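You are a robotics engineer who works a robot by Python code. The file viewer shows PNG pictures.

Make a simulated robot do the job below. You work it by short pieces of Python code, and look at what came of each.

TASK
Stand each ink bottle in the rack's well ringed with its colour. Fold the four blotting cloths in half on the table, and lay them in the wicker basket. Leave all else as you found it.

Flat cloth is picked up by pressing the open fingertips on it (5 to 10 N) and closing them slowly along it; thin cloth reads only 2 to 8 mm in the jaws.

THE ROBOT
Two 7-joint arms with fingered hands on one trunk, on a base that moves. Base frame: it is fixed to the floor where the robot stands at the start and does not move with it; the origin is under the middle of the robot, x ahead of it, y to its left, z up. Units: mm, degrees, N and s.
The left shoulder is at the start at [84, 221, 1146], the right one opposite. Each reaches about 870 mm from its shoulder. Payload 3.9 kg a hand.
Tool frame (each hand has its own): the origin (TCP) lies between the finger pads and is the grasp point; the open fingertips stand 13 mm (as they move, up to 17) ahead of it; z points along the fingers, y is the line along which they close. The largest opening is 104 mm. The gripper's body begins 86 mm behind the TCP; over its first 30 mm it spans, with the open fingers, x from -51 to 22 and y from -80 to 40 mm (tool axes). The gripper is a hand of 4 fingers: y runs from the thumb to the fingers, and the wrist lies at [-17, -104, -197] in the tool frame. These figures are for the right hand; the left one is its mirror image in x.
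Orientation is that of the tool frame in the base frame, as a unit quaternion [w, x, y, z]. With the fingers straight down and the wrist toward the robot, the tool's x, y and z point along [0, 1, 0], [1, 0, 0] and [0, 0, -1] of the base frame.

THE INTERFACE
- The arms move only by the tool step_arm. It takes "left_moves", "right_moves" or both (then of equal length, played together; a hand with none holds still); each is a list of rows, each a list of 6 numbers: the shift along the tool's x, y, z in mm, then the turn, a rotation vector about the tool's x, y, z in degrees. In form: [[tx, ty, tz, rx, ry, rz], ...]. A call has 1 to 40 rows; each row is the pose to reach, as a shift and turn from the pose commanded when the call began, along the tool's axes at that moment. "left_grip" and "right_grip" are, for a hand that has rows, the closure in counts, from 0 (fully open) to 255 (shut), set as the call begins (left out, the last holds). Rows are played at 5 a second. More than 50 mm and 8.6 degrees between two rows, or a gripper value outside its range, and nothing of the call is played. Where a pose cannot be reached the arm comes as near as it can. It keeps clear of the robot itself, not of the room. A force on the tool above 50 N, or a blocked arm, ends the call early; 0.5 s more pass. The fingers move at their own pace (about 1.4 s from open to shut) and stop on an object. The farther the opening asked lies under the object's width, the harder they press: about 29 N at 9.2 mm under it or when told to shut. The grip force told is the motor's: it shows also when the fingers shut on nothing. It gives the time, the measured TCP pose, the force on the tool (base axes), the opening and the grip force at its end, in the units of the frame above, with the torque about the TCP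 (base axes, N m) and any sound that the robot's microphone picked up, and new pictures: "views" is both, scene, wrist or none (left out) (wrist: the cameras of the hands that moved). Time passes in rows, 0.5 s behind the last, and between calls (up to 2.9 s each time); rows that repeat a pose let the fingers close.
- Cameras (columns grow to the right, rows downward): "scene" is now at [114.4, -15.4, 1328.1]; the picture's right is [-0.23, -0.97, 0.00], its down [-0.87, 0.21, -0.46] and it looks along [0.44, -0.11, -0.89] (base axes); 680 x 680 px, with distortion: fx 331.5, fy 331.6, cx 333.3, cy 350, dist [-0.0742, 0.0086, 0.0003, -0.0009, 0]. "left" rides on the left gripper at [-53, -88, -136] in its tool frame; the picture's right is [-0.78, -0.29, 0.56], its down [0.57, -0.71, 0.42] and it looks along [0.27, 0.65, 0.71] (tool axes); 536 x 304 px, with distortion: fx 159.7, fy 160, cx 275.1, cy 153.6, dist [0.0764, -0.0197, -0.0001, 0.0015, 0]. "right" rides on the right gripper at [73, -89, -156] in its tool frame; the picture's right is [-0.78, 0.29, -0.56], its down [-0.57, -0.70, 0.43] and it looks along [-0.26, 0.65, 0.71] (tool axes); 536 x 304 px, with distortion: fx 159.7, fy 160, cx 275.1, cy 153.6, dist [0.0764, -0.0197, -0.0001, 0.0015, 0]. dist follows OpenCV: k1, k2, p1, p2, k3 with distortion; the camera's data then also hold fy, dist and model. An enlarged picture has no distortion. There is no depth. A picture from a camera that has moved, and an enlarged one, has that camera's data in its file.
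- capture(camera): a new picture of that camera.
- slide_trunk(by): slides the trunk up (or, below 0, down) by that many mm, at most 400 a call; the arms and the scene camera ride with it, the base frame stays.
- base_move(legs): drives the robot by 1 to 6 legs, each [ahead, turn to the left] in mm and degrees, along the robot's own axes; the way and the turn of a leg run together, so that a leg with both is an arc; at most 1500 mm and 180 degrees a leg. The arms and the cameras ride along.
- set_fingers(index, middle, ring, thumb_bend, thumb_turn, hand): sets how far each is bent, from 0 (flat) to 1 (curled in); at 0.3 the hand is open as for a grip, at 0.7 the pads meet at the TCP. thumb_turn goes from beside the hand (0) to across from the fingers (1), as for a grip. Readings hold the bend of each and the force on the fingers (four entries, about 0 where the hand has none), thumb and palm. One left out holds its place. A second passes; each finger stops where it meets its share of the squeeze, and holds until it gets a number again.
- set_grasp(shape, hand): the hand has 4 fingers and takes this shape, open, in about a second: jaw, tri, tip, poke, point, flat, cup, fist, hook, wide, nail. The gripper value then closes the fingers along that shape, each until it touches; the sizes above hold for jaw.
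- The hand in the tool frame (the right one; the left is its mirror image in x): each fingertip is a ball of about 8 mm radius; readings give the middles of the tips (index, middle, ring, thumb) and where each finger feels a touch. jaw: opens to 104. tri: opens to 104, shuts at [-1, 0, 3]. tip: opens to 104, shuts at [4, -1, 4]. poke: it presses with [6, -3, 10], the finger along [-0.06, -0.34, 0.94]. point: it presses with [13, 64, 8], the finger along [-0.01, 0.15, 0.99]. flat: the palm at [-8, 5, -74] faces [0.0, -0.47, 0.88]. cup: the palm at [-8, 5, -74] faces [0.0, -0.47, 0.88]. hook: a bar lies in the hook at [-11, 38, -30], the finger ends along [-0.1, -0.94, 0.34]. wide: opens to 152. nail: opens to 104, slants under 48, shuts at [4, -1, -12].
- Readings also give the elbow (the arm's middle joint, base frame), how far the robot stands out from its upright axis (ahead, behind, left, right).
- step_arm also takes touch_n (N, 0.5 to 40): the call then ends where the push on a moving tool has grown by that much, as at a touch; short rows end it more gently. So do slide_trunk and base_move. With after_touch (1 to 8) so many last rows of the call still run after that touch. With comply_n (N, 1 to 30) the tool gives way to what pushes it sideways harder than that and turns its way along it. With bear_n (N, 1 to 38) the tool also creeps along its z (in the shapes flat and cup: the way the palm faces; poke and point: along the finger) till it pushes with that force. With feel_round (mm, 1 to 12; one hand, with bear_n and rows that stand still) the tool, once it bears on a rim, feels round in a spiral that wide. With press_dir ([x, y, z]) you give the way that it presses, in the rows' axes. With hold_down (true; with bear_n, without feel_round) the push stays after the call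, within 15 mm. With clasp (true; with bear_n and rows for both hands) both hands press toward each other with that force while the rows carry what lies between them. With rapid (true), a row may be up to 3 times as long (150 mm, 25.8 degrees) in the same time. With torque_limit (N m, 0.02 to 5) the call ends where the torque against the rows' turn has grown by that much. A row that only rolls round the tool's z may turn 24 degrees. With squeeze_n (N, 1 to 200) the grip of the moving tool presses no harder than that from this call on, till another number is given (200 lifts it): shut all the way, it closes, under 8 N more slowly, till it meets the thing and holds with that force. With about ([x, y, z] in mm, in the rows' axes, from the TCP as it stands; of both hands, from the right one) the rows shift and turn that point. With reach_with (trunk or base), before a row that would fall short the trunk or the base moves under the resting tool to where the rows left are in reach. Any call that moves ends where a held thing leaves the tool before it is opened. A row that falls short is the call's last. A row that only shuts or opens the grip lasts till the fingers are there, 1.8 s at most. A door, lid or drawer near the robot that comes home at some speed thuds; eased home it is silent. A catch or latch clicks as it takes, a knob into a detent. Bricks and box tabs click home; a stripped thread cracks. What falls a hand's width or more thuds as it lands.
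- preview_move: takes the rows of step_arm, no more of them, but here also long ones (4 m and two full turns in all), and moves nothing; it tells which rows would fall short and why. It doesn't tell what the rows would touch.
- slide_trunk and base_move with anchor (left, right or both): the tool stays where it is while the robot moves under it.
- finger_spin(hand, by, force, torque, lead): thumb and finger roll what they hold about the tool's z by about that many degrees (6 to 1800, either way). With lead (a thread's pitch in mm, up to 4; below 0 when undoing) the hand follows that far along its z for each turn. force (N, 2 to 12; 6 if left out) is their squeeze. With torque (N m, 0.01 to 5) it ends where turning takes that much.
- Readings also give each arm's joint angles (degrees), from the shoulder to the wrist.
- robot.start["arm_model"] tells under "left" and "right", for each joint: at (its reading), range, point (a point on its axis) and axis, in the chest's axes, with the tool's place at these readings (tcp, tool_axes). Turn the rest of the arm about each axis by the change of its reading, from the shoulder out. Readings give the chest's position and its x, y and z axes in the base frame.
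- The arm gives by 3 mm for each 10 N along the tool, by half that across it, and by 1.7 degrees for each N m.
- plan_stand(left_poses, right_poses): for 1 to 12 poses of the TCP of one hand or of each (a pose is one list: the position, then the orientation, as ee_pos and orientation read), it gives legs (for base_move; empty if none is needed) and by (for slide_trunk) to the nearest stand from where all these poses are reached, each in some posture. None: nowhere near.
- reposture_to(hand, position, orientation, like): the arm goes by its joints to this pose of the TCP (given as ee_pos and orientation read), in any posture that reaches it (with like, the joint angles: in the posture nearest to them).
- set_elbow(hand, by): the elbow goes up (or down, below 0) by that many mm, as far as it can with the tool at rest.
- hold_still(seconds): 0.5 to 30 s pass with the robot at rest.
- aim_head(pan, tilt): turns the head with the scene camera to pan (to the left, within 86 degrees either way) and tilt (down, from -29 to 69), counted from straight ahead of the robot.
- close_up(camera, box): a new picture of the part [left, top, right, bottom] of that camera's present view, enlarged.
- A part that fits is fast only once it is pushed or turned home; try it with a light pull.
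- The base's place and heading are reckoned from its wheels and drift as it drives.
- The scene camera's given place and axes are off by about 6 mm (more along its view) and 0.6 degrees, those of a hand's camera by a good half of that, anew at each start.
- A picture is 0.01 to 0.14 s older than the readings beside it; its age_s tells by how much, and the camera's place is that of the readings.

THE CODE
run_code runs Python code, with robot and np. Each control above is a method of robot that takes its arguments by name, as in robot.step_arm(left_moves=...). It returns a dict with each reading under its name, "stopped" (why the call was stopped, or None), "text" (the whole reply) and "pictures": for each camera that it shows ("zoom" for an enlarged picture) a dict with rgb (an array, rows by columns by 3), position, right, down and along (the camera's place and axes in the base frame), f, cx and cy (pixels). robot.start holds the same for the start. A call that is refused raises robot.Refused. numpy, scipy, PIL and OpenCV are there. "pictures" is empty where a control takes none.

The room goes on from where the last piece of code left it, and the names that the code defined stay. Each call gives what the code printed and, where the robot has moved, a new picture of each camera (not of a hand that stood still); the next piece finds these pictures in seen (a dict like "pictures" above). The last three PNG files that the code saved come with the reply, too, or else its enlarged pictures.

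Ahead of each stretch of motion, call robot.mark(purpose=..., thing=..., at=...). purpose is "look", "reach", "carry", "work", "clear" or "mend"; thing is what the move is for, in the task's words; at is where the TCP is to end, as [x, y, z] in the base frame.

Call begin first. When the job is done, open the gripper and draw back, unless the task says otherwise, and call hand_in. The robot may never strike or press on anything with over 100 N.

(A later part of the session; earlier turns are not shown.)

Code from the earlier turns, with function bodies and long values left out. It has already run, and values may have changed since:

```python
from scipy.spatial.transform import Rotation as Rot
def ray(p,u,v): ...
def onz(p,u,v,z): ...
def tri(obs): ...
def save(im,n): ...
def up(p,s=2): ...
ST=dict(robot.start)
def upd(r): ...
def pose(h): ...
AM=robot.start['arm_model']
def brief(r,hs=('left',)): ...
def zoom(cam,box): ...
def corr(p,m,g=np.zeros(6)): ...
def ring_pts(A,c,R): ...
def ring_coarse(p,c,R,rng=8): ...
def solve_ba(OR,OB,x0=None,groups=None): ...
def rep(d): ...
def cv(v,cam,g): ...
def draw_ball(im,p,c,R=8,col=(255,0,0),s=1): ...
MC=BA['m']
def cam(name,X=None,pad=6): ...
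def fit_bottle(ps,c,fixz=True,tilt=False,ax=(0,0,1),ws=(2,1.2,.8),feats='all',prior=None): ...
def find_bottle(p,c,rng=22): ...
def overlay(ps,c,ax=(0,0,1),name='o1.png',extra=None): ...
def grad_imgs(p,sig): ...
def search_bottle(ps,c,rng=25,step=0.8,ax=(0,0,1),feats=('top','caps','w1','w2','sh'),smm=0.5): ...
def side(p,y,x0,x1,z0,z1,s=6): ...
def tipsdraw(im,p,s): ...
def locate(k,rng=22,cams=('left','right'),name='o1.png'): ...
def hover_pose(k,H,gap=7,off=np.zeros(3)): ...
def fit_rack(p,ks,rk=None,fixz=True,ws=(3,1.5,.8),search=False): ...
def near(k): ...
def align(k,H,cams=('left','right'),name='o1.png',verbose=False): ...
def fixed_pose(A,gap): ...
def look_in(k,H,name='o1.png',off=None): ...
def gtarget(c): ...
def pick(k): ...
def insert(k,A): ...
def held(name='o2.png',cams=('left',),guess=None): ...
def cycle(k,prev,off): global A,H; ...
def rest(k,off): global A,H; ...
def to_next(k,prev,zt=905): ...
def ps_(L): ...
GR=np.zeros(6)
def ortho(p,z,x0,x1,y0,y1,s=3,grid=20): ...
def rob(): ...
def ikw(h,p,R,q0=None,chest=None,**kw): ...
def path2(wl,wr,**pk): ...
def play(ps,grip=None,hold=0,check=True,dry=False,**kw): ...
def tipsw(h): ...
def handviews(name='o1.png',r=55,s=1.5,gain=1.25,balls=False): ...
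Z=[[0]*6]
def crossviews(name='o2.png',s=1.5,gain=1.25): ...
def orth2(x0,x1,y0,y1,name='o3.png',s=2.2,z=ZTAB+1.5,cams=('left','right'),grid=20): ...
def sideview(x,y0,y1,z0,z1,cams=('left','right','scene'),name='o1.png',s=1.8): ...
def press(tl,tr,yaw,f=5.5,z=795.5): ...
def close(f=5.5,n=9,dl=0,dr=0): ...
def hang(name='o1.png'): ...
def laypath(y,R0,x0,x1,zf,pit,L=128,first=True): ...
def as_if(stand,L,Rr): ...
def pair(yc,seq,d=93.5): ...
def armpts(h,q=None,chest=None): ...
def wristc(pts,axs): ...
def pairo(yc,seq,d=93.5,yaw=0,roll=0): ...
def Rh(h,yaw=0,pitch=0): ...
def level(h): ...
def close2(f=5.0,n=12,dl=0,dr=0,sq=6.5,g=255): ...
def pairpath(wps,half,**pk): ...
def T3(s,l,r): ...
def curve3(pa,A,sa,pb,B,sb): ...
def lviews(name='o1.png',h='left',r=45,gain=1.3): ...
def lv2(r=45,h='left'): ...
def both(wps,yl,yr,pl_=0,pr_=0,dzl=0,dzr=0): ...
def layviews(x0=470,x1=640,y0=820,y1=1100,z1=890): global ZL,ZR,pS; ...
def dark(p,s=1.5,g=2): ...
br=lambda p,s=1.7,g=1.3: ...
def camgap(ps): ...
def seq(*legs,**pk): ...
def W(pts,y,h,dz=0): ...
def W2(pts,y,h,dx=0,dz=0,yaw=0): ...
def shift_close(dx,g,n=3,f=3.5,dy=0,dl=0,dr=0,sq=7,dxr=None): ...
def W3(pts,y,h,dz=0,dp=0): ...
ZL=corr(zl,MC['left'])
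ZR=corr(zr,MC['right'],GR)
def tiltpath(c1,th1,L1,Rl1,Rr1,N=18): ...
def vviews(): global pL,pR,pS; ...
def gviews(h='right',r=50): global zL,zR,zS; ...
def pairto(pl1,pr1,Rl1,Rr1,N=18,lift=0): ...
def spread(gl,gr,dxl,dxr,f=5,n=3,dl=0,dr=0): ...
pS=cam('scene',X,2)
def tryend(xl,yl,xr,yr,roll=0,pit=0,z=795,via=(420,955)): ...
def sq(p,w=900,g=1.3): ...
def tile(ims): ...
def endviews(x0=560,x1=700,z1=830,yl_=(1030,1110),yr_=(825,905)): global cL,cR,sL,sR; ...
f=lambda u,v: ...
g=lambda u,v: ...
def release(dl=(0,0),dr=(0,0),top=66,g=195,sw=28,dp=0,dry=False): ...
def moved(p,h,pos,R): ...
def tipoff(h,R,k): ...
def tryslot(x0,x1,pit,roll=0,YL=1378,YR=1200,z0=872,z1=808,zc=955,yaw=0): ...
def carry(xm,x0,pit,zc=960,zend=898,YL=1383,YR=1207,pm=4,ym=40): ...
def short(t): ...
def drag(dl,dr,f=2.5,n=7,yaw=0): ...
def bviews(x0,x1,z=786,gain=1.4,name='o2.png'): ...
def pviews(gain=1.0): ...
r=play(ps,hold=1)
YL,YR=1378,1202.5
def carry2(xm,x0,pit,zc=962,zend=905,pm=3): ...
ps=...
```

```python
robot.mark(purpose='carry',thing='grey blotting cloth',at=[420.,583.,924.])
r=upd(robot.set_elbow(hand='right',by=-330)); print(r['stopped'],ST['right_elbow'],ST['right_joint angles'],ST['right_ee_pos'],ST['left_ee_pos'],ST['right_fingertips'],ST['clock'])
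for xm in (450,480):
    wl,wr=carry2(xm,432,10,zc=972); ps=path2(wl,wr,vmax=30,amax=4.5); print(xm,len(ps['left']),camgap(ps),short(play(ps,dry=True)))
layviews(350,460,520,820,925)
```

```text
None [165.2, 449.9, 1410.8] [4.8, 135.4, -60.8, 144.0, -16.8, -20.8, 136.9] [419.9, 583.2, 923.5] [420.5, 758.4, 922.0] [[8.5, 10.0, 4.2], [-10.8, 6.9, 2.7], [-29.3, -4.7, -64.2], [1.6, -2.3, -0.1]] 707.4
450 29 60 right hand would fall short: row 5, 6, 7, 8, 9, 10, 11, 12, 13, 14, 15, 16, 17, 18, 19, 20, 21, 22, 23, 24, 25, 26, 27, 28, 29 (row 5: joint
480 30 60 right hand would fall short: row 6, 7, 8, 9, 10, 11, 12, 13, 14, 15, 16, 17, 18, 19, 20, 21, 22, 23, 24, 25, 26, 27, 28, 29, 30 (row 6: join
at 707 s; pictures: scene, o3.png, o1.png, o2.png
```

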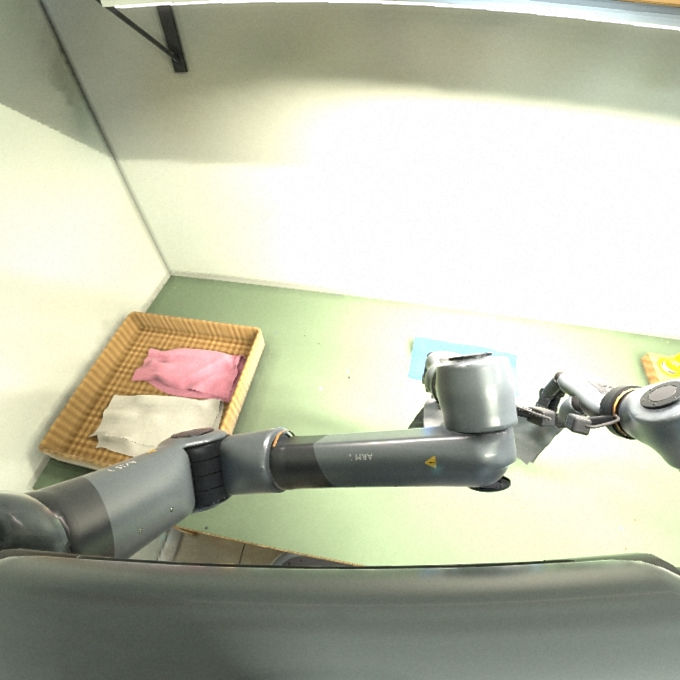

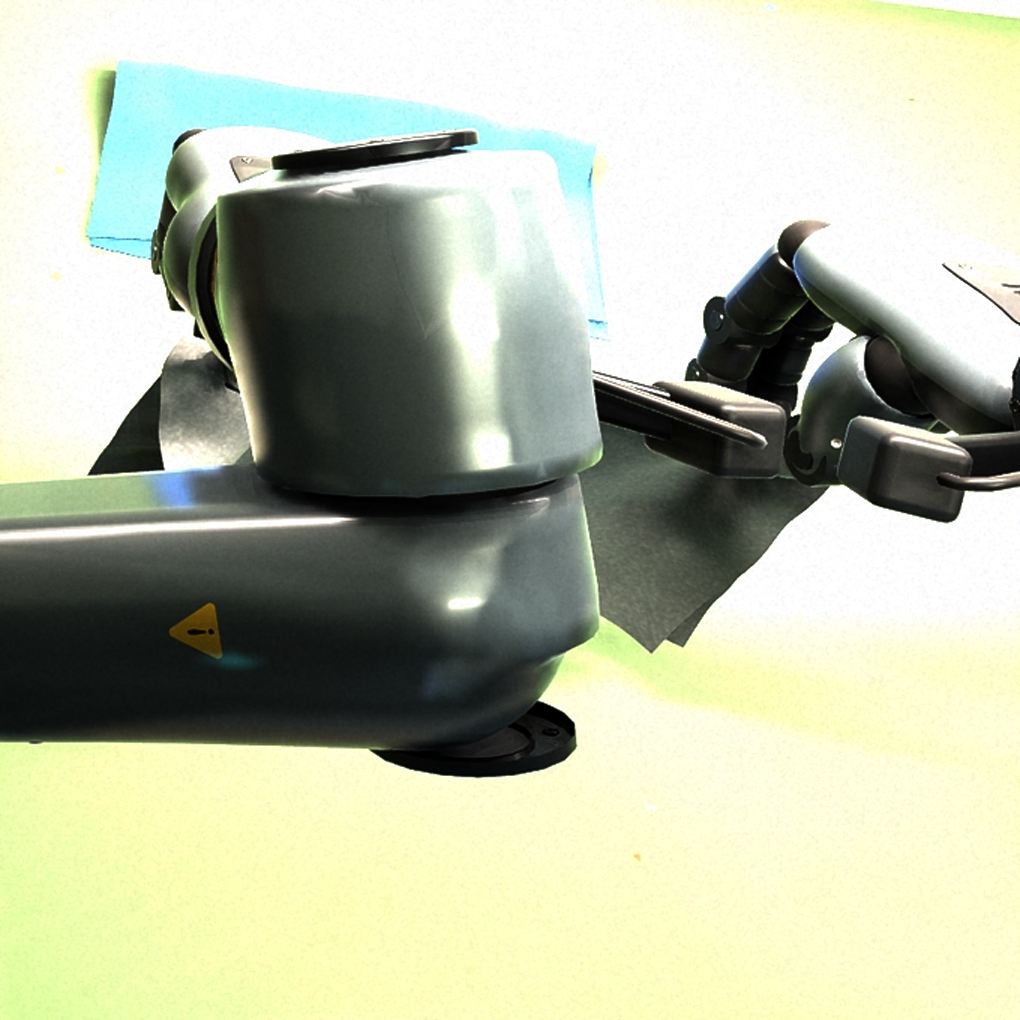

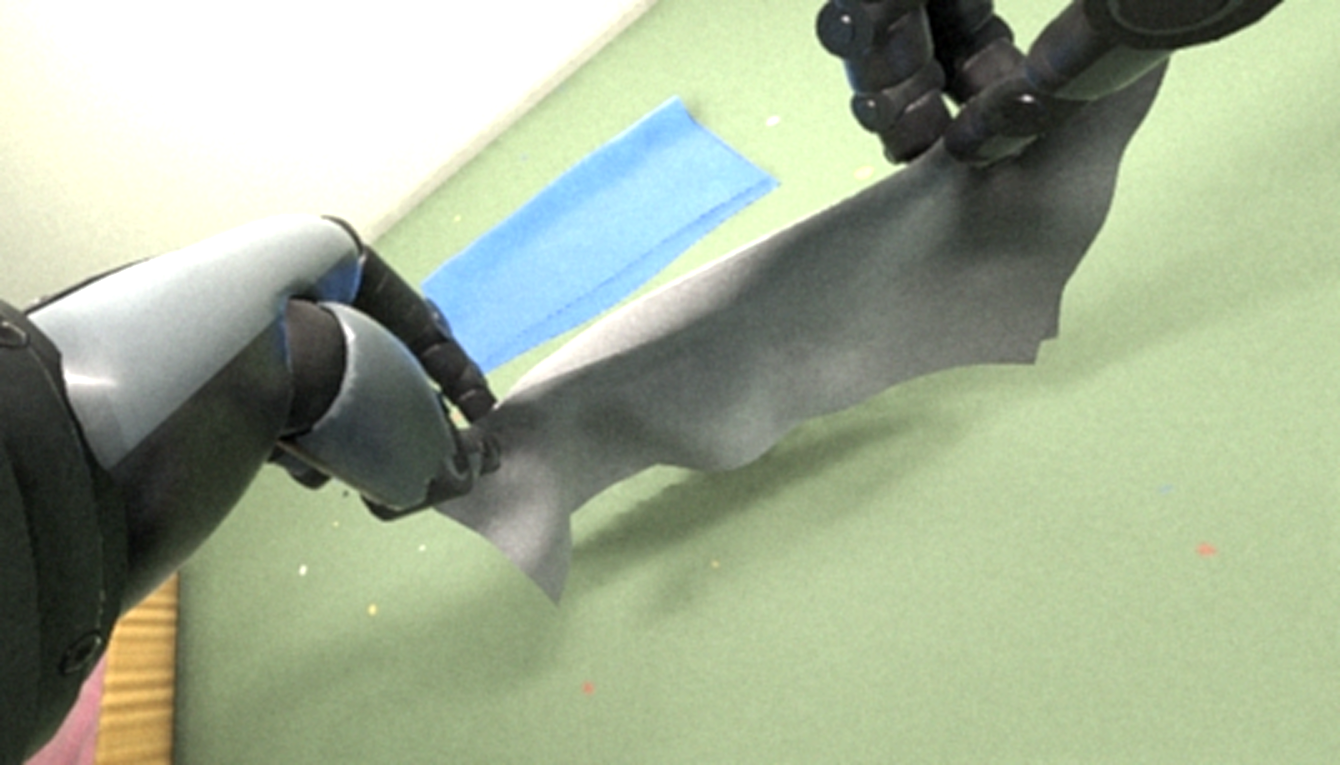

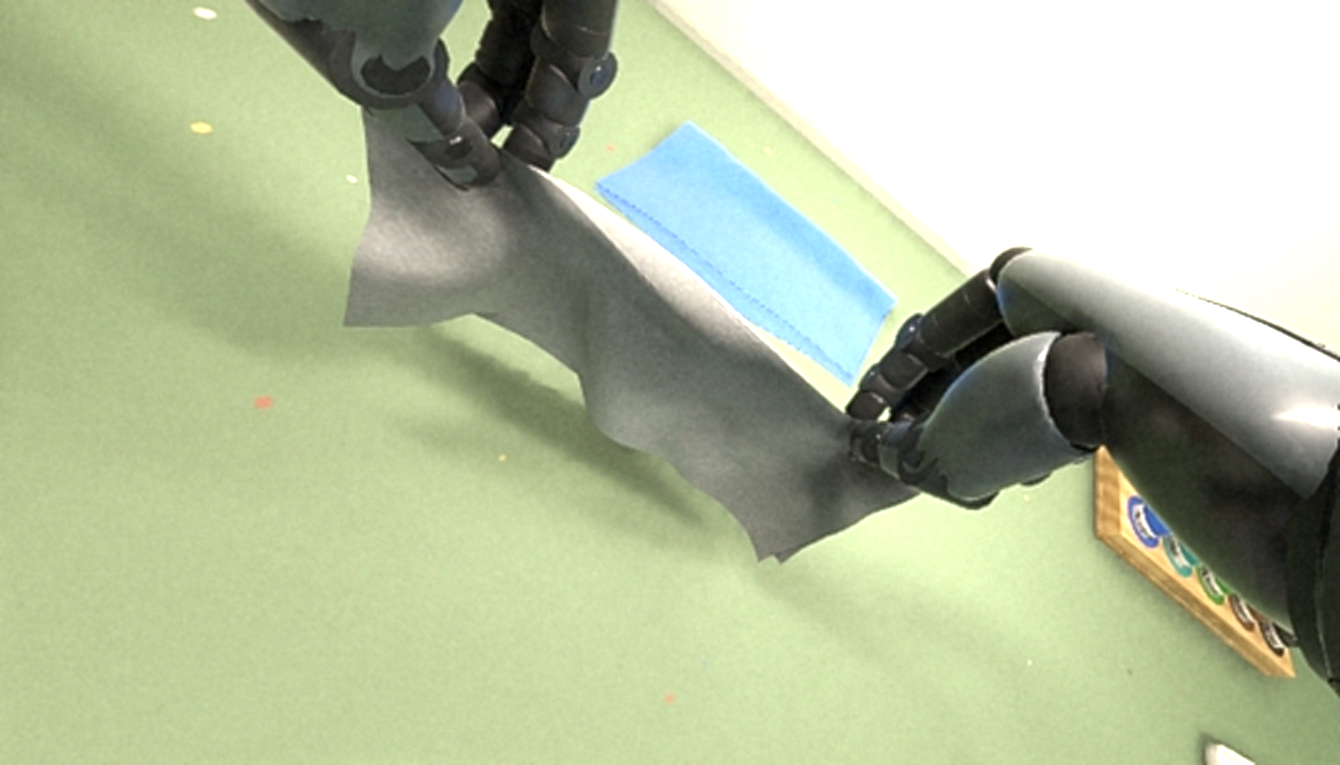

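```python
import inspect
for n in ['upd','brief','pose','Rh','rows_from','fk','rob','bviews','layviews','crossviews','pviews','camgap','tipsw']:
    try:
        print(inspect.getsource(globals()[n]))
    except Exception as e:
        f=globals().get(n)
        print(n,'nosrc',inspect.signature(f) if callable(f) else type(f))
print([ (j['at'],j['range']) for j in robot.start['arm_model']['right']['joints']] if 'joints' in robot.start['arm_model']['right'] else robot.start['arm_model']['right'])
for k in ['trunk travel left (down, up)','robot x, y, heading','chest position','left_joint angles','right_joint angles','left_elbow','right_elbow','head pan, tilt']: print(k,ST[k])
```

```text
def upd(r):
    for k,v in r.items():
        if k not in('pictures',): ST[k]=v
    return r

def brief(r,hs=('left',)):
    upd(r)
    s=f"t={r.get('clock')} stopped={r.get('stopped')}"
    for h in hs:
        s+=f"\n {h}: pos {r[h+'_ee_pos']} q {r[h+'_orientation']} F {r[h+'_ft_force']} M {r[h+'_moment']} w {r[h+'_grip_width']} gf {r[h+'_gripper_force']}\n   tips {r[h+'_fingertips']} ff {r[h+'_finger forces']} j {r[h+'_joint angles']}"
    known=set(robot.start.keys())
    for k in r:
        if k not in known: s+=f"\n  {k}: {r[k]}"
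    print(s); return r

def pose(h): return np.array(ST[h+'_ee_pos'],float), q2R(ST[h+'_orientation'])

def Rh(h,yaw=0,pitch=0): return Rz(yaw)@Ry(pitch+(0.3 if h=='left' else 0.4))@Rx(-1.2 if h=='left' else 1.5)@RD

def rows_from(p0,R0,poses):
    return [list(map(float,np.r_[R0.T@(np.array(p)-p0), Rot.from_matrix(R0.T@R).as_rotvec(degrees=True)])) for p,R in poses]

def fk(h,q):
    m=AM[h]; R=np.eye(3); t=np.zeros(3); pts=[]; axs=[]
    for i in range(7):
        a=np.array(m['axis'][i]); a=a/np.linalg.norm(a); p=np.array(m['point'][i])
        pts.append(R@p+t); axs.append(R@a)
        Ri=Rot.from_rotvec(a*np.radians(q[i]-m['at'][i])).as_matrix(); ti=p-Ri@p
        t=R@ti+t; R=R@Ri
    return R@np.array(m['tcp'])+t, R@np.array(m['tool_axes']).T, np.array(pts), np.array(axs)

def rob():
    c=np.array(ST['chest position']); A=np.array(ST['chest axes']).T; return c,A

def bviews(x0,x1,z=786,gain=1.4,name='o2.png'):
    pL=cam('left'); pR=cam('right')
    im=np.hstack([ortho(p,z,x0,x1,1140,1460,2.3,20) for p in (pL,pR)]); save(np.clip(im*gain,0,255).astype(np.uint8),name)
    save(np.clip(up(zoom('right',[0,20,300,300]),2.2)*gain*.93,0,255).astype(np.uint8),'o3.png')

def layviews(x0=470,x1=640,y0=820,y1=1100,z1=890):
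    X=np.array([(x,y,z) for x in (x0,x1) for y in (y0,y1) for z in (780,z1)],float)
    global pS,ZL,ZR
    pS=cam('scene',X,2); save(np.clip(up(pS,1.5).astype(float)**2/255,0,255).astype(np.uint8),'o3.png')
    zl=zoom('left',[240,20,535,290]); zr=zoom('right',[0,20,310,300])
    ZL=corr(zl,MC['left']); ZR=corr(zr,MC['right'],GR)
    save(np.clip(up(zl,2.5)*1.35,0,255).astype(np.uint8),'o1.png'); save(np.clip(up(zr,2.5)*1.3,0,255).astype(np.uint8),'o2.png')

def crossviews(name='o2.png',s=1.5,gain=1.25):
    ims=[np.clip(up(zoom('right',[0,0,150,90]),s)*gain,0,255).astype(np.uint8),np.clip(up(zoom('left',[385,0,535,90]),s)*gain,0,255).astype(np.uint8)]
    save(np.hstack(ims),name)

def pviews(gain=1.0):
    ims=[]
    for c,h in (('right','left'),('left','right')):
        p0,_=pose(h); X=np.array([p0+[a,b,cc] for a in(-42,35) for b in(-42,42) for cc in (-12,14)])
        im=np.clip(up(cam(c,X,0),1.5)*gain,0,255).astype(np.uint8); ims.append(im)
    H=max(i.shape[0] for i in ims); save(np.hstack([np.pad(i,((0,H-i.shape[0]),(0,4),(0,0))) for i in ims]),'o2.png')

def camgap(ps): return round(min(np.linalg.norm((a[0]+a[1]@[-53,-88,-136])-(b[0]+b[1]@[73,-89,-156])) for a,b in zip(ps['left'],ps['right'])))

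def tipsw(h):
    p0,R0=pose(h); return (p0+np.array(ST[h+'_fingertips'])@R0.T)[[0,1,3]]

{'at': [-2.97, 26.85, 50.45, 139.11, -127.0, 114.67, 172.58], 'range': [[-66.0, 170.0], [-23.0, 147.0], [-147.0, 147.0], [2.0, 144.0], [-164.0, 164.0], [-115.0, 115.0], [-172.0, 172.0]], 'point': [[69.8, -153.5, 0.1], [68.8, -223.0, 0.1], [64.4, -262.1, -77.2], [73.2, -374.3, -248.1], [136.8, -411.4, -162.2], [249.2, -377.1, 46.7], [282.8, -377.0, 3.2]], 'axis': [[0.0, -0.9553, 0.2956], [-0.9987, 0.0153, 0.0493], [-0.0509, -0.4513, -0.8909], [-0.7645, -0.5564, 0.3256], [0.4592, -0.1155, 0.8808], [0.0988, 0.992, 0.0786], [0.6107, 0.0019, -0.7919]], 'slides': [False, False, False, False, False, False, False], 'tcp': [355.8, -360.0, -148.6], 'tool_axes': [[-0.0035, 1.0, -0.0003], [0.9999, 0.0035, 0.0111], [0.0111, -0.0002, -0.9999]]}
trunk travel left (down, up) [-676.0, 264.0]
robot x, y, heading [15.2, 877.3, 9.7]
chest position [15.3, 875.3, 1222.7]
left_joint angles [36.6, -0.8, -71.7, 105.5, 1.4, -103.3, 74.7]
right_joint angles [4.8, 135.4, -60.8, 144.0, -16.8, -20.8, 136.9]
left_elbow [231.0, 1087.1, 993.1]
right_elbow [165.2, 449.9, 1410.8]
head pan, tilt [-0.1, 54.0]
at 707 s; pictures: none, as the robot has not moved
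```

```python
r=robot.capture(camera='scene')
from PIL import Image
Image.fromarray(r['pictures']['scene']['rgb']).resize((1020,1020)).save('/tmp/s0.png')
```

```text
at 707 s; pictures: s0.png
```

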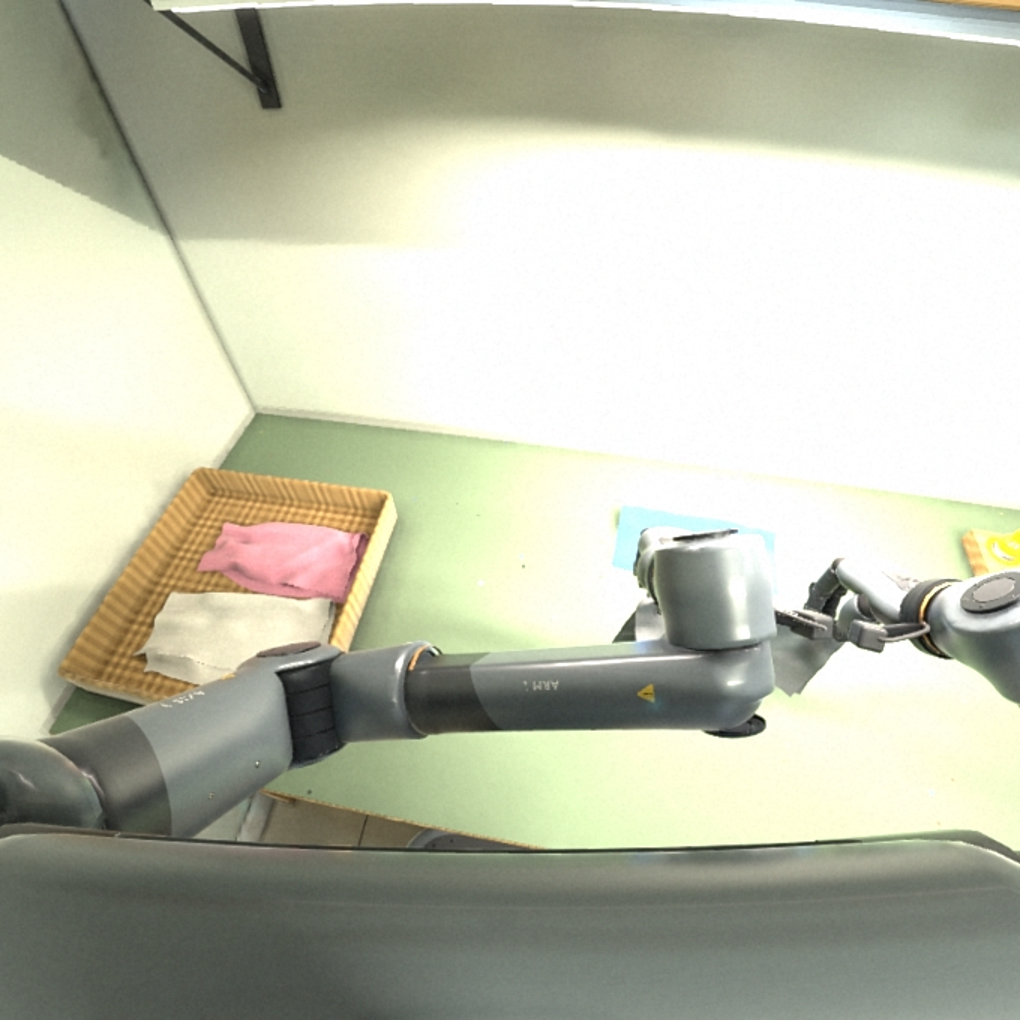

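```python
RNG=np.array(AM['right']['range'])
def jac(h,q,chest=None):
    p,R,pts,axs=armpts(h,q,chest)
    J=np.vstack([np.cross(axs,p-pts).T/300,axs.T]); return p,R,J,pts
def iksolve(h,q,pt,Rt,chest=None,it=60):
    q=np.array(q,float)
    for _ in range(it):
        p,R,J,_=jac(h,q,chest)
        e=np.r_[(pt-p)/300,Rot.from_matrix(Rt@R.T).as_rotvec()]
        if np.linalg.norm(e)<1e-6: break
        dq=J.T@np.linalg.solve(J@J.T+1e-5*np.eye(6),e)
        q+=np.degrees(dq)*min(1,0.2/max(1e-9,np.abs(dq).max()))
    return q,np.linalg.norm(e)
def selfmotion(h,q,pt,Rt,sgn,n=40,step=8,chest=None):
    q,_=iksolve(h,q,pt,Rt,chest); out=[q.copy()]; nv0=None
    for i in range(n):
        p,R,J,pts=jac(h,q,chest); nv=np.linalg.svd(J)[2][-1]
        if nv0 is None:
            e0=pts[3]; e1=armpts(h,q+nv,chest)[2][3]
            if (e1[2]-e0[2])*sgn<0: nv=-nv
        elif nv@nv0<0: nv=-nv
        nv0=nv; q,_=iksolve(h,q+nv*step,pt,Rt,chest); out.append(q.copy())
    return out
q0=np.array(ST['right_joint angles']); pr,Rr=pose('right')
print(armpts('right')[0],armpts('right')[2].round())
for tgt in [pr,pr+[0,100,20],pr+[60,100,20],pr+[0,250,40]]:
    print('target',tgt)
    q=q0.copy()
    for t in np.linspace(0,1,11): q,_=iksolve('right',q,pr+(tgt-pr)*t,Rr)
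    for q in selfmotion('right',q,tgt,Rr,-1,n=36,step=8)[::3]:
        print('  ',q.round(),armpts('right',q)[2][3].round(), 'LIM' if ((q<RNG[:,0])|(q>RNG[:,1])).any() else '')
```

```text
[420.18 583.29 924.14] [[ 110.  736. 1223.]
 [ 123.  668. 1223.]
 [ 130.  607. 1284.]
 [ 166.  450. 1411.]
 [ 217.  455. 1310.]
 [ 325.  561. 1125.]
 [ 356.  562. 1079.]]
target [419.9 583.2 923.5]
   [  5. 135. -61. 144. -17. -21. 137.] [ 166.  450. 1411.] 
   [ 17. 132. -73. 146.  -8. -23. 123.] [ 148.  434. 1394.] LIM
   [ 31. 130. -86. 148.  -2. -25. 112.] [ 132.  422. 1378.] LIM
   [  46.  129. -101.  149.    3.  -27.  102.] [ 117.  413. 1361.] LIM
   [  62.  130. -117.  150.    7.  -30.   93.] [ 102.  407. 1343.] LIM
   [  77.  132. -132.  150.   11.  -33.   84.] [  85.  402. 1321.] LIM
   [  92.  136. -145.  150.   16.  -37.   74.] [  64.  401. 1292.] LIM
   [ 106.  143. -157.  150.   20.  -42.   62.] [  38.  406. 1251.] LIM
   [ 118.  154. -164.  150.   24.  -50.   49.] [  11.  424. 1195.] LIM
   [ 127.  168. -168.  150.   25.  -59.   35.] [ -11.  461. 1131.] LIM
   [ 135.  184. -170.  149.   24.  -69.   22.] [ -18.  518. 1069.] LIM
   [ 142.  200. -169.  148.   20.  -77.    8.] [  -8.  588. 1020.] LIM
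   [ 150.  215. -166.  146.   14.  -85.   -5.] [ 18. 663. 991.] LIM
target [419.9 683.2 943.5]
   [-15. 134. -25. 155.  12. -39. 125.] [ 209.  458. 1403.] LIM
   [ -6. 123. -34. 156.  17. -45. 112.] [ 192.  422. 1362.] LIM
   [ 10. 118. -50. 157.  18. -49. 106.] [ 184.  408. 1339.] LIM
   [ 26. 116. -67. 158.  17. -50. 104.] [ 180.  402. 1328.] LIM
   [ 42. 115. -85. 158.  15. -51. 102.] [ 177.  399. 1322.] LIM
   [  58.  115. -103.  158.   13.  -52.  101.] [ 175.  397. 1317.] LIM
   [  74.  115. -120.  158.   12.  -53.   99.] [ 172.  396. 1312.] LIM
   [  90.  115. -138.  157.   11.  -53.   98.] [ 169.  395. 1307.] LIM
   [ 106.  116. -155.  156.   10.  -54.   96.] [ 164.  393. 1299.] LIM
   [ 123.  119. -172.  155.   10.  -55.   92.] [ 154.  391. 1284.] LIM
   [ 136.  129. -185.  155.   11.  -60.   83.] [ 128.  390. 1241.] LIM
   [ 141.  145. -189.  154.   11.  -67.   68.] [  89.  405. 1173.] LIM
   [ 144.  162. -191.  154.    9.  -73.   53.] [  53.  446. 1105.] LIM
target [479.9 683.2 943.5]
   [-29. 137.  -5. 143.  22. -34. 123.] [ 240.  476. 1403.] 
   [-35. 125.   3. 144.  28. -41. 109.] [ 226.  436. 1361.] LIM
   [-49. 118.  18. 143.  30. -46. 102.] [ 216.  418. 1332.] 
   [-66. 116.  34. 142.  30. -48.  99.] [ 212.  412. 1320.] 
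   [-83. 115.  51. 142.  30. -49.  97.] [ 209.  409. 1313.] LIM
   [-100.  114.   67.  141.   29.  -49.   96.] [ 207.  407. 1308.] LIM
   [-118.  114.   84.  141.   27.  -50.   95.] [ 205.  406. 1303.] LIM
   [-135.  115.  100.  141.   26.  -51.   94.] [ 203.  404. 1298.] LIM
   [-153.  115.  117.  141.   25.  -52.   92.] [ 201.  402. 1292.] LIM
   [-170.  117.  133.  142.   24.  -53.   90.] [ 197.  400. 1281.] LIM
   [-186.  122.  149.  143.   23.  -56.   86.] [ 187.  396. 1258.] LIM
   [-196.  134.  160.  144.   23.  -63.   75.] [ 162.  398. 1203.] LIM
   [-199.  150.  165.  143.   20.  -71.   61.] [ 131.  421. 1130.] LIM
target [419.9 833.2 963.5]
   [-42. 158.  33. 150.  44. -50. 139.] [ 300.  581. 1429.] LIM
   [-56. 149.  44. 149.  43. -59. 131.] [ 315.  538. 1384.] LIM
   [-73. 144.  56. 148.  40. -67. 124.] [ 320.  507. 1340.] LIM
   [-90. 141.  70. 147.  37. -73. 118.] [ 319.  487. 1299.] LIM
   [-107.  141.   84.  147.   32.  -79.  112.] [ 314.  474. 1259.] LIM
   [-124.  143.   98.  146.   28.  -84.  106.] [ 303.  465. 1217.] LIM
   [-141.  148.  110.  146.   22.  -89.   98.] [ 285.  464. 1169.] LIM
   [-156.  155.  121.  145.   14.  -94.   89.] [ 257.  472. 1115.] LIM
   [-168.  166.  129.  144.    6.  -98.   77.] [ 219.  495. 1061.] LIM
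   [-178.  179.  135.  143.   -5. -100.   64.] [ 174.  535. 1015.] LIM
   [-186.  193.  138.  142.  -15. -100.   50.] [127. 590. 985.] LIM
   [-194.  207.  140.  140.  -25.  -97.   36.] [ 82. 654. 975.] LIM
   [-202.  221.  141.  139.  -35.  -92.   23.] [ 43. 724. 986.] LIM
at 707 s; pictures: none, as the robot has not moved
```

```python
c0,A0=rob()
for off,dz in [((0,0,0),100),((0,0,0),130),((0,0,0),170),((0,0,0),220),((0,60,0),130),((60,0,0),100),((100,0,0),0),((100,60,0),0)]:
    q=q0.copy(); tgt=pr+off
    for t in np.linspace(0,1,21): q,_=iksolve('right',q,pr+(tgt-pr)*t,Rr,(c0+[0,0,dz*t],A0))
    ch=(c0+[0,0,dz],A0)
    print('off',off,'dz',dz)
    for q in selfmotion('right',q,tgt,Rr,-1,n=36,step=8,chest=ch)[::4]:
        print('  ',q.round(),armpts('right',q,ch)[2][3].round(), 'LIM' if ((q<RNG[:,0])|(q>RNG[:,1])).any() else '')
```

```text
off (0, 0, 0) dz 100
   [ -6. 108. -57. 132. -15. -32. 121.] [ 181.  391. 1389.] 
   [-28. 107. -34. 132. -12. -32. 117.] [ 173.  388. 1383.] 
   [-43.  98. -16. 132.  -5. -34. 103.] [ 139.  379. 1354.] 
   [-45.  81. -10. 134.   5. -39.  79.] [  83.  379. 1296.] 
   [-44.  62.  -6. 135.  12. -47.  56.] [  29.  406. 1225.] 
   [-41.  41.  -2. 136.  15. -56.  34.] [ -10.  467. 1152.] 
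   [-37.  19.   2. 136.  14. -65.  14.] [ -23.  557. 1092.] 
   [-30.  -2.   9. 136.  10. -73.  -6.] [  -3.  661. 1058.] 
   [-20. -22.  19. 135.   3. -78. -24.] [  45.  756. 1056.] 
   [ -5. -36.  35. 135.  -3. -81. -40.] [ 102.  823. 1078.] LIM
off (0, 0, 0) dz 130
   [ -6. 101. -58. 128. -16. -33. 117.] [ 177.  383. 1382.] 
   [-26.  96. -37. 128. -10. -34. 107.] [ 151.  378. 1362.] 
   [-37.  83. -22. 129.  -2. -37.  87.] [ 102.  378. 1319.] 
   [-40.  66. -13. 130.   7. -42.  64.] [  47.  400. 1259.] 
   [-40.  46.  -7. 131.  12. -50.  41.] [   1.  452. 1194.] 
   [-38.  25.  -1. 131.  13. -58.  20.] [ -23.  533. 1135.] 
   [-33.   3.   6. 131.  11. -66.  -1.] [ -15.  634. 1096.] 
   [-25. -17.  15. 131.   6. -72. -20.] [  24.  732. 1086.] 
   [-11. -33.  31. 131.   0. -76. -37.] [  80.  807. 1101.] LIM
   [  7. -42.  51. 131.  -4. -77. -51.] [ 133.  850. 1127.] LIM
off (0, 0, 0) dz 170
   [ -6.  92. -60. 121. -18. -34. 115.] [ 173.  381. 1378.] 
   [-23.  85. -40. 121. -11. -34.  99.] [ 133.  380. 1349.] 
   [-33.  71. -26. 122.  -3. -37.  78.] [  81.  392. 1305.] 
   [-37.  55. -16. 123.   5. -41.  55.] [  29.  427. 1252.] 
   [-38.  35.  -8. 124.  10. -48.  32.] [  -9.  491. 1197.] 
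   [-36.  15.  -0. 125.  11. -55.  10.] [ -22.  580. 1152.] 
   [-31.  -6.   9. 125.   9. -62. -10.] [  -4.  678. 1129.] 
   [-21. -24.  22. 125.   5. -67. -29.] [  43.  766. 1130.] LIM
   [ -5. -37.  40. 125.   1. -70. -45.] [  99.  824. 1149.] LIM
   [ 14. -43.  62. 125.  -2. -72. -57.] [ 149.  857. 1173.] LIM
off (0, 0, 0) dz 220
   [ -6.  82. -61. 111. -22. -32. 113.] [ 167.  387. 1378.] 
   [-20.  74. -43. 112. -15. -32.  95.] [ 120.  392. 1347.] 
   [-29.  61. -29. 113.  -6. -34.  73.] [  69.  414. 1307.] 
   [-34.  45. -18. 114.   2. -38.  49.] [  23.  458. 1263.] 
   [-35.  27.  -9. 115.   8. -43.  26.] [  -8.  526. 1221.] 
   [-33.   8.   1. 116.  10. -50.   3.] [ -14.  612. 1189.] 
   [-28. -11.  13. 116.   9. -56. -18.] [  11.  704. 1175.] 
   [-17. -27.  29. 116.   7. -61. -36.] [  59.  779. 1182.] LIM
   [ -0. -38.  49. 117.   4. -64. -51.] [ 113.  827. 1200.] LIM
   [ 19. -42.  71. 117.   1. -66. -62.] [ 162.  853. 1221.] LIM
off (0, 60, 0) dz 130
   [ -7.  89. -54. 133.  -7. -46. 102.] [ 172.  382. 1325.] 
   [-23.  78. -36. 132.  -3. -48.  87.] [ 123.  385. 1281.] 
   [-31.  60. -24. 133.   0. -52.  66.] [  61.  414. 1219.] 
   [-35.  39. -16. 133.   2. -57.  44.] [   9.  479. 1158.] 
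   [-35.  17. -10. 132.   1. -62.  22.] [ -20.  573. 1113.] 
   [-34.  -5.  -4. 132.  -2. -66.   0.] [ -17.  680. 1095.] 
   [-28. -26.   5. 131.  -6. -68. -20.] [  18.  782. 1105.] LIM
   [-16. -44.  20. 131. -10. -69. -38.] [  69.  854. 1137.] LIM
   [  2. -54.  41. 132. -12. -69. -50.] [ 111.  890. 1167.] LIM
   [ 23. -57.  64. 133. -13. -69. -57.] [ 141.  908. 1189.] LIM
off (60, 0, 0) dz 100
   [ -6.  99. -46. 127.   6. -33.  98.] [ 181.  384. 1344.] 
   [-22.  90. -27. 127.  13. -38.  84.] [ 150.  378. 1307.] 
   [-28.  73. -14. 128.  19. -46.  63.] [ 103.  389. 1239.] 
   [-29.  52.  -7. 128.  21. -56.  43.] [  61.  433. 1160.] 
   [-26.  30.  -0. 128.  18. -65.  23.] [  41.  511. 1090.] 
   [-21.   9.   7. 127.  12. -73.   4.] [  48.  610. 1047.] 
   [-12. -11.  18. 126.   4. -79. -15.] [  82.  709. 1038.] 
   [  1. -27.  33. 125.  -5. -81. -32.] [ 130.  788. 1058.] LIM
   [ 19. -37.  52. 125. -11. -81. -46.] [ 178.  838. 1093.] LIM
   [ 38. -40.  74. 125. -16. -80. -57.] [ 221.  866. 1130.] LIM
off (100, 0, 0) dz 0
   [-25. 131. -20. 129.  12. -18. 121.] [ 222.  450. 1385.] 
   [-15. 121. -25. 132.  27. -26.  99.] [ 200.  419. 1352.] 
   [  6. 115. -45. 134.  31. -30.  90.] [ 188.  405. 1330.] 
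   [ 28. 114. -67. 136.  31. -32.  87.] [ 184.  401. 1322.] 
   [ 51. 114. -90. 136.  30. -33.  86.] [ 182.  398. 1317.] 
   [  73.  114. -113.  136.   29.  -34.   84.] [ 180.  397. 1313.] 
   [  95.  114. -136.  135.   28.  -34.   82.] [ 177.  396. 1308.] 
   [ 118.  116. -158.  134.   29.  -36.   79.] [ 171.  394. 1299.] LIM
   [ 139.  123. -176.  133.   32.  -41.   70.] [ 153.  390. 1264.] LIM
   [ 149.  143. -179.  132.   34.  -54.   52.] [ 117.  402. 1177.] LIM
off (100, 60, 0) dz 0
   [-38. 134.  -1. 132.  20. -27. 121.] [ 249.  465. 1383.] 
   [-50. 122.  14. 133.  29. -35. 103.] [ 229.  428. 1341.] 
   [-70. 117.  35. 132.  31. -39.  96.] [ 219.  415. 1319.] LIM
   [-93. 116.  58. 131.  31. -40.  93.] [ 214.  410. 1308.] LIM
   [-116.  116.   80.  131.   30.  -42.   91.] [ 210.  407. 1300.] LIM
   [-138.  116.  102.  131.   29.  -43.   88.] [ 206.  405. 1292.] LIM
   [-161.  117.  125.  132.   28.  -45.   86.] [ 201.  401. 1281.] LIM
   [-183.  122.  147.  133.   27.  -48.   80.] [ 190.  397. 1256.] LIM
   [-195.  137.  163.  134.   27.  -57.   66.] [ 159.  401. 1186.] LIM
   [-197.  159.  171.  133.   24.  -69.   48.] [ 125.  442. 1094.] LIM
at 707 s; pictures: none, as the robot has not moved
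```

```python
robot.mark(purpose='carry',thing='grey blotting cloth',at=[420,758,922])
r=brief(robot.slide_trunk(by=140,anchor='both'),('left','right'))
print(ST['right_elbow'],ST['chest position'])
```

```text
t=710.2 stopped=None
 left: pos [420.5, 758.1, 921.5] q [-0.012, 0.708, 0.706, -0.024] F [-0.1, -0.3, 0.0] M [0.04, -0.01, 0.02] w 5.1 gf 20.1
   tips [[-8.0, 10.9, 4.3], [10.7, 7.1, 2.9], [29.2, -5.1, -63.6], [-1.4, -4.8, 0.8]] ff [0.0, 0.0, 0.0, 0.1, 0.0, 0.1] j [31.1, 2.5, -81.4, 90.3, -3.6, -83.9, 82.5]
 right: pos [419.8, 582.8, 923.2] q [-0.027, 0.707, 0.707, -0.008] F [0.5, -0.5, 0.0] M [0.07, 0.08, 0.04] w 3.0 gf 20.2
   tips [[8.5, 10.0, 4.2], [-10.8, 6.9, 2.7], [-29.3, -4.7, -64.2], [1.6, -2.3, -0.1]] ff [0.0, 0.0, 0.1, 0.0, 0.0, 0.0] j [-6.8, 98.8, -58.0, 126.4, -15.6, -33.7, 115.5]
[176.2, 383.0, 1380.0] [15.3, 875.4, 1362.1]
at 710 s; pictures: scene
```

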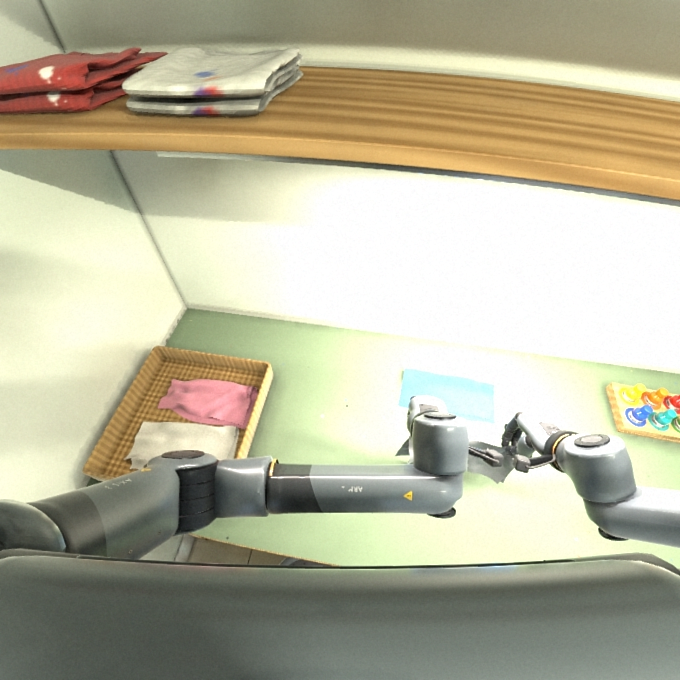

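```python
YL,YR=1378,1202.7
def carry3(xm,x0,pit,z1,zc,zend,pm=3):
    pl,_=pose('left'); pr,_=pose('right'); d=YL-YR
    wl=[((xm,pl[1]+200,z1),Rh('left',0,pm),80),((xm,YL-230,zc),Rh('left',0,pm),60),((x0,YL,zend),Rh('left',0,pit))]
    wr=[((w[0][0],w[0][1]-d,w[0][2]),Rh('right',0,p))+tuple(w[2:]) for w,p in zip(wl,(pm,pm,pit))]
    return wl,wr
for xm in (420,450):
  for z1,zc,ze in ((930,1000,1045),(930,980,1000),(960,1040,1045)):
    ps=path2(*carry3(xm,430,10,z1,zc,ze),vmax=32,amax=8)
    print(xm,z1,zc,ze,len(ps['left']),short(play(ps,dry=True)))
print(play(ps,dry=True))
```

```text
420 930 1000 1045 24 ok
420 930 980 1000 24 ok
420 960 1040 1045 24 ok
450 930 1000 1045 24 ok
450 930 980 1000 24 ok
450 960 1040 1045 24 ok
every row is in reach
left fingertips at the last pose, as now bent (base frame): [[438.0, 1371.0, 1040.0], [434.0, 1390.0, 1041.0], [434.0, 1410.0, 1109.0], [423.0, 1378.0, 1045.0]]
right fingertips at the last pose, as now bent (base frame): [[437.0, 1211.0, 1040.0], [435.0, 1192.0, 1041.0], [435.0, 1172.0, 1108.0], [425.0, 1204.0, 1046.0]]
at 710 s; pictures: scene
```

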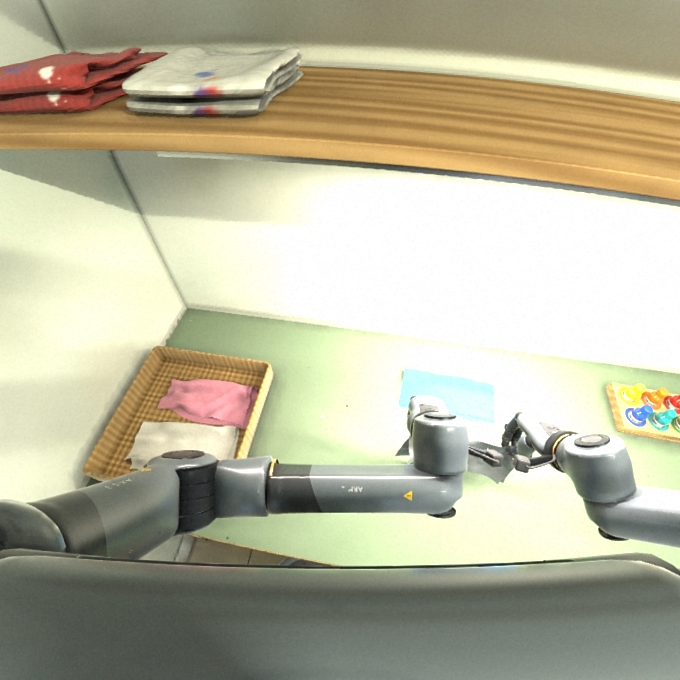

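```python
ps=path2(*carry3(430,430,10,938,1015,1052),vmax=32,amax=8)
print(len(ps['left']),camgap(ps),[round(np.linalg.norm(a[0]-b[0]),1) for a,b in zip(ps['left'],ps['right'])][::3])
robot.mark(purpose='carry',thing='grey blotting cloth',at=[430,1378,1052])
r=brief(play(ps),('left','right')); print(ST['right_elbow'],ST['left_elbow'])
crossviews()
```

```text
24 60 [np.float64(175.3), np.float64(175.3), np.float64(175.3), np.float64(175.2), np.float64(175.2), np.float64(175.2), np.float64(175.3), np.float64(175.3)]
t=715.7 stopped=None
 left: pos [428.2, 1378.5, 1052.7] q [-0.054, 0.703, 0.706, -0.068] F [0.0, -0.1, 0.1] M [0.02, -0.01, -0.01] w 5.1 gf 20.1
   tips [[-8.0, 10.9, 4.3], [11.7, 6.6, 2.2], [29.2, -5.1, -63.6], [-1.4, -4.8, 0.8]] ff [0.0, 0.0, 0.0, 0.0, 0.1, 0.0] j [17.4, 102.1, -42.1, 116.5, 80.0, -36.1, 23.1]
 right: pos [428.3, 1203.3, 1052.4] q [-0.072, 0.704, 0.704, -0.056] F [0.6, -0.4, -0.4] M [0.07, 0.07, 0.02] w 2.3 gf 19.6
   tips [[8.5, 10.0, 4.2], [-10.8, 6.9, 2.7], [-29.3, -4.7, -64.2], [0.5, -3.0, 0.7]] ff [0.1, 0.1, 0.0, 0.0, 0.1, 0.1] j [73.5, -6.3, -78.2, 74.8, 42.7, -91.6, 104.9]
  left joints allow a turn about the tool's z of: [180.0, -20.0]
  right joints allow a turn about the tool's z of: [10.0, -130.0]
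[362.0, 831.0, 1272.1] [39.0, 1394.1, 1412.8]
at 716 s; pictures: scene, right, left, o2.png
```

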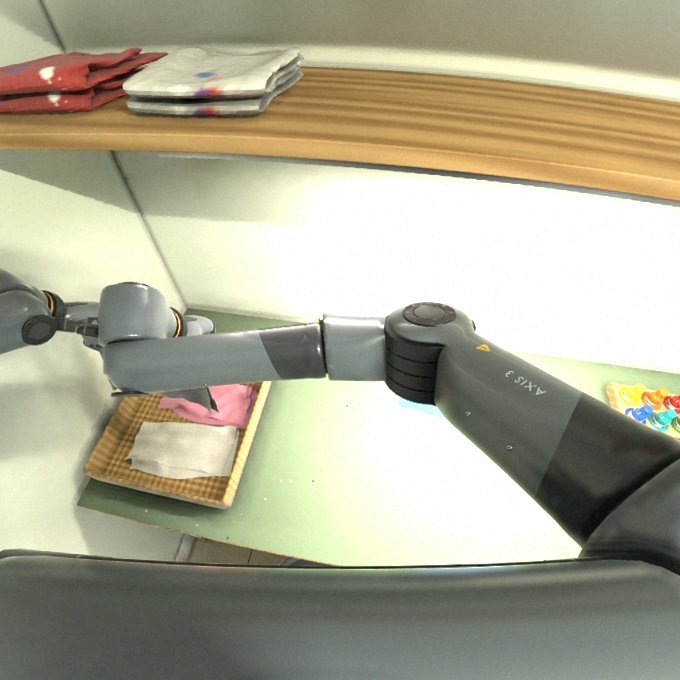

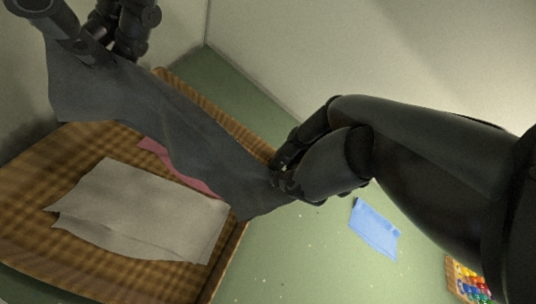

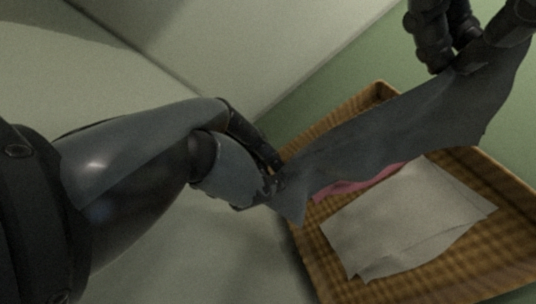

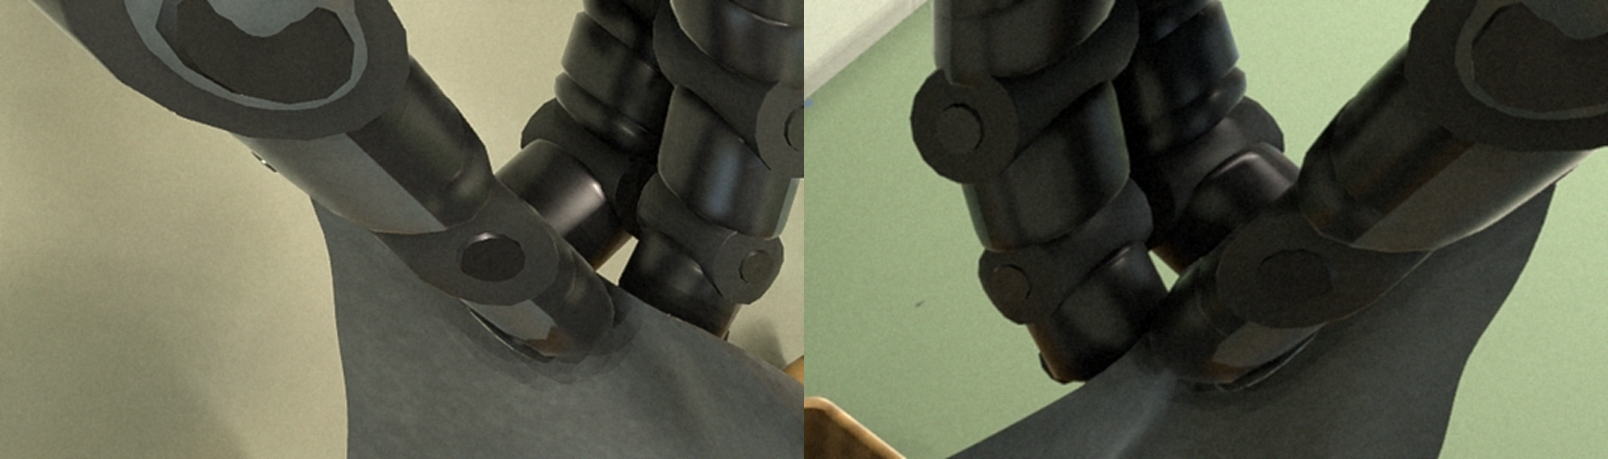

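```python
zl=zoom('left',[240,20,535,290]); zr=zoom('right',[0,20,310,300])
ZL=corr(zl,MC['left']); ZR=corr(zr,MC['right'],GR)
save(np.clip(up(zl,2.5)*1.6,0,255).astype(np.uint8),'o1.png'); save(np.clip(up(zr,2.5)*1.5,0,255).astype(np.uint8),'o2.png')
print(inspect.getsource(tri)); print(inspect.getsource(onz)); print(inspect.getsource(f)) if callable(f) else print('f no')
```

```text
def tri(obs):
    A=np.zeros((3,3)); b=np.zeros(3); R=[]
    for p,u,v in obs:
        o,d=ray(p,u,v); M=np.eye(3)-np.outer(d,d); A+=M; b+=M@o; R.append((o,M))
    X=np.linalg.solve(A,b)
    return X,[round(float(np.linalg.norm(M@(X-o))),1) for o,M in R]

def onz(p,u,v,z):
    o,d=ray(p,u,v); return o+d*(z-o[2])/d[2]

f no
at 716 s; pictures: o1.png, o2.png
```

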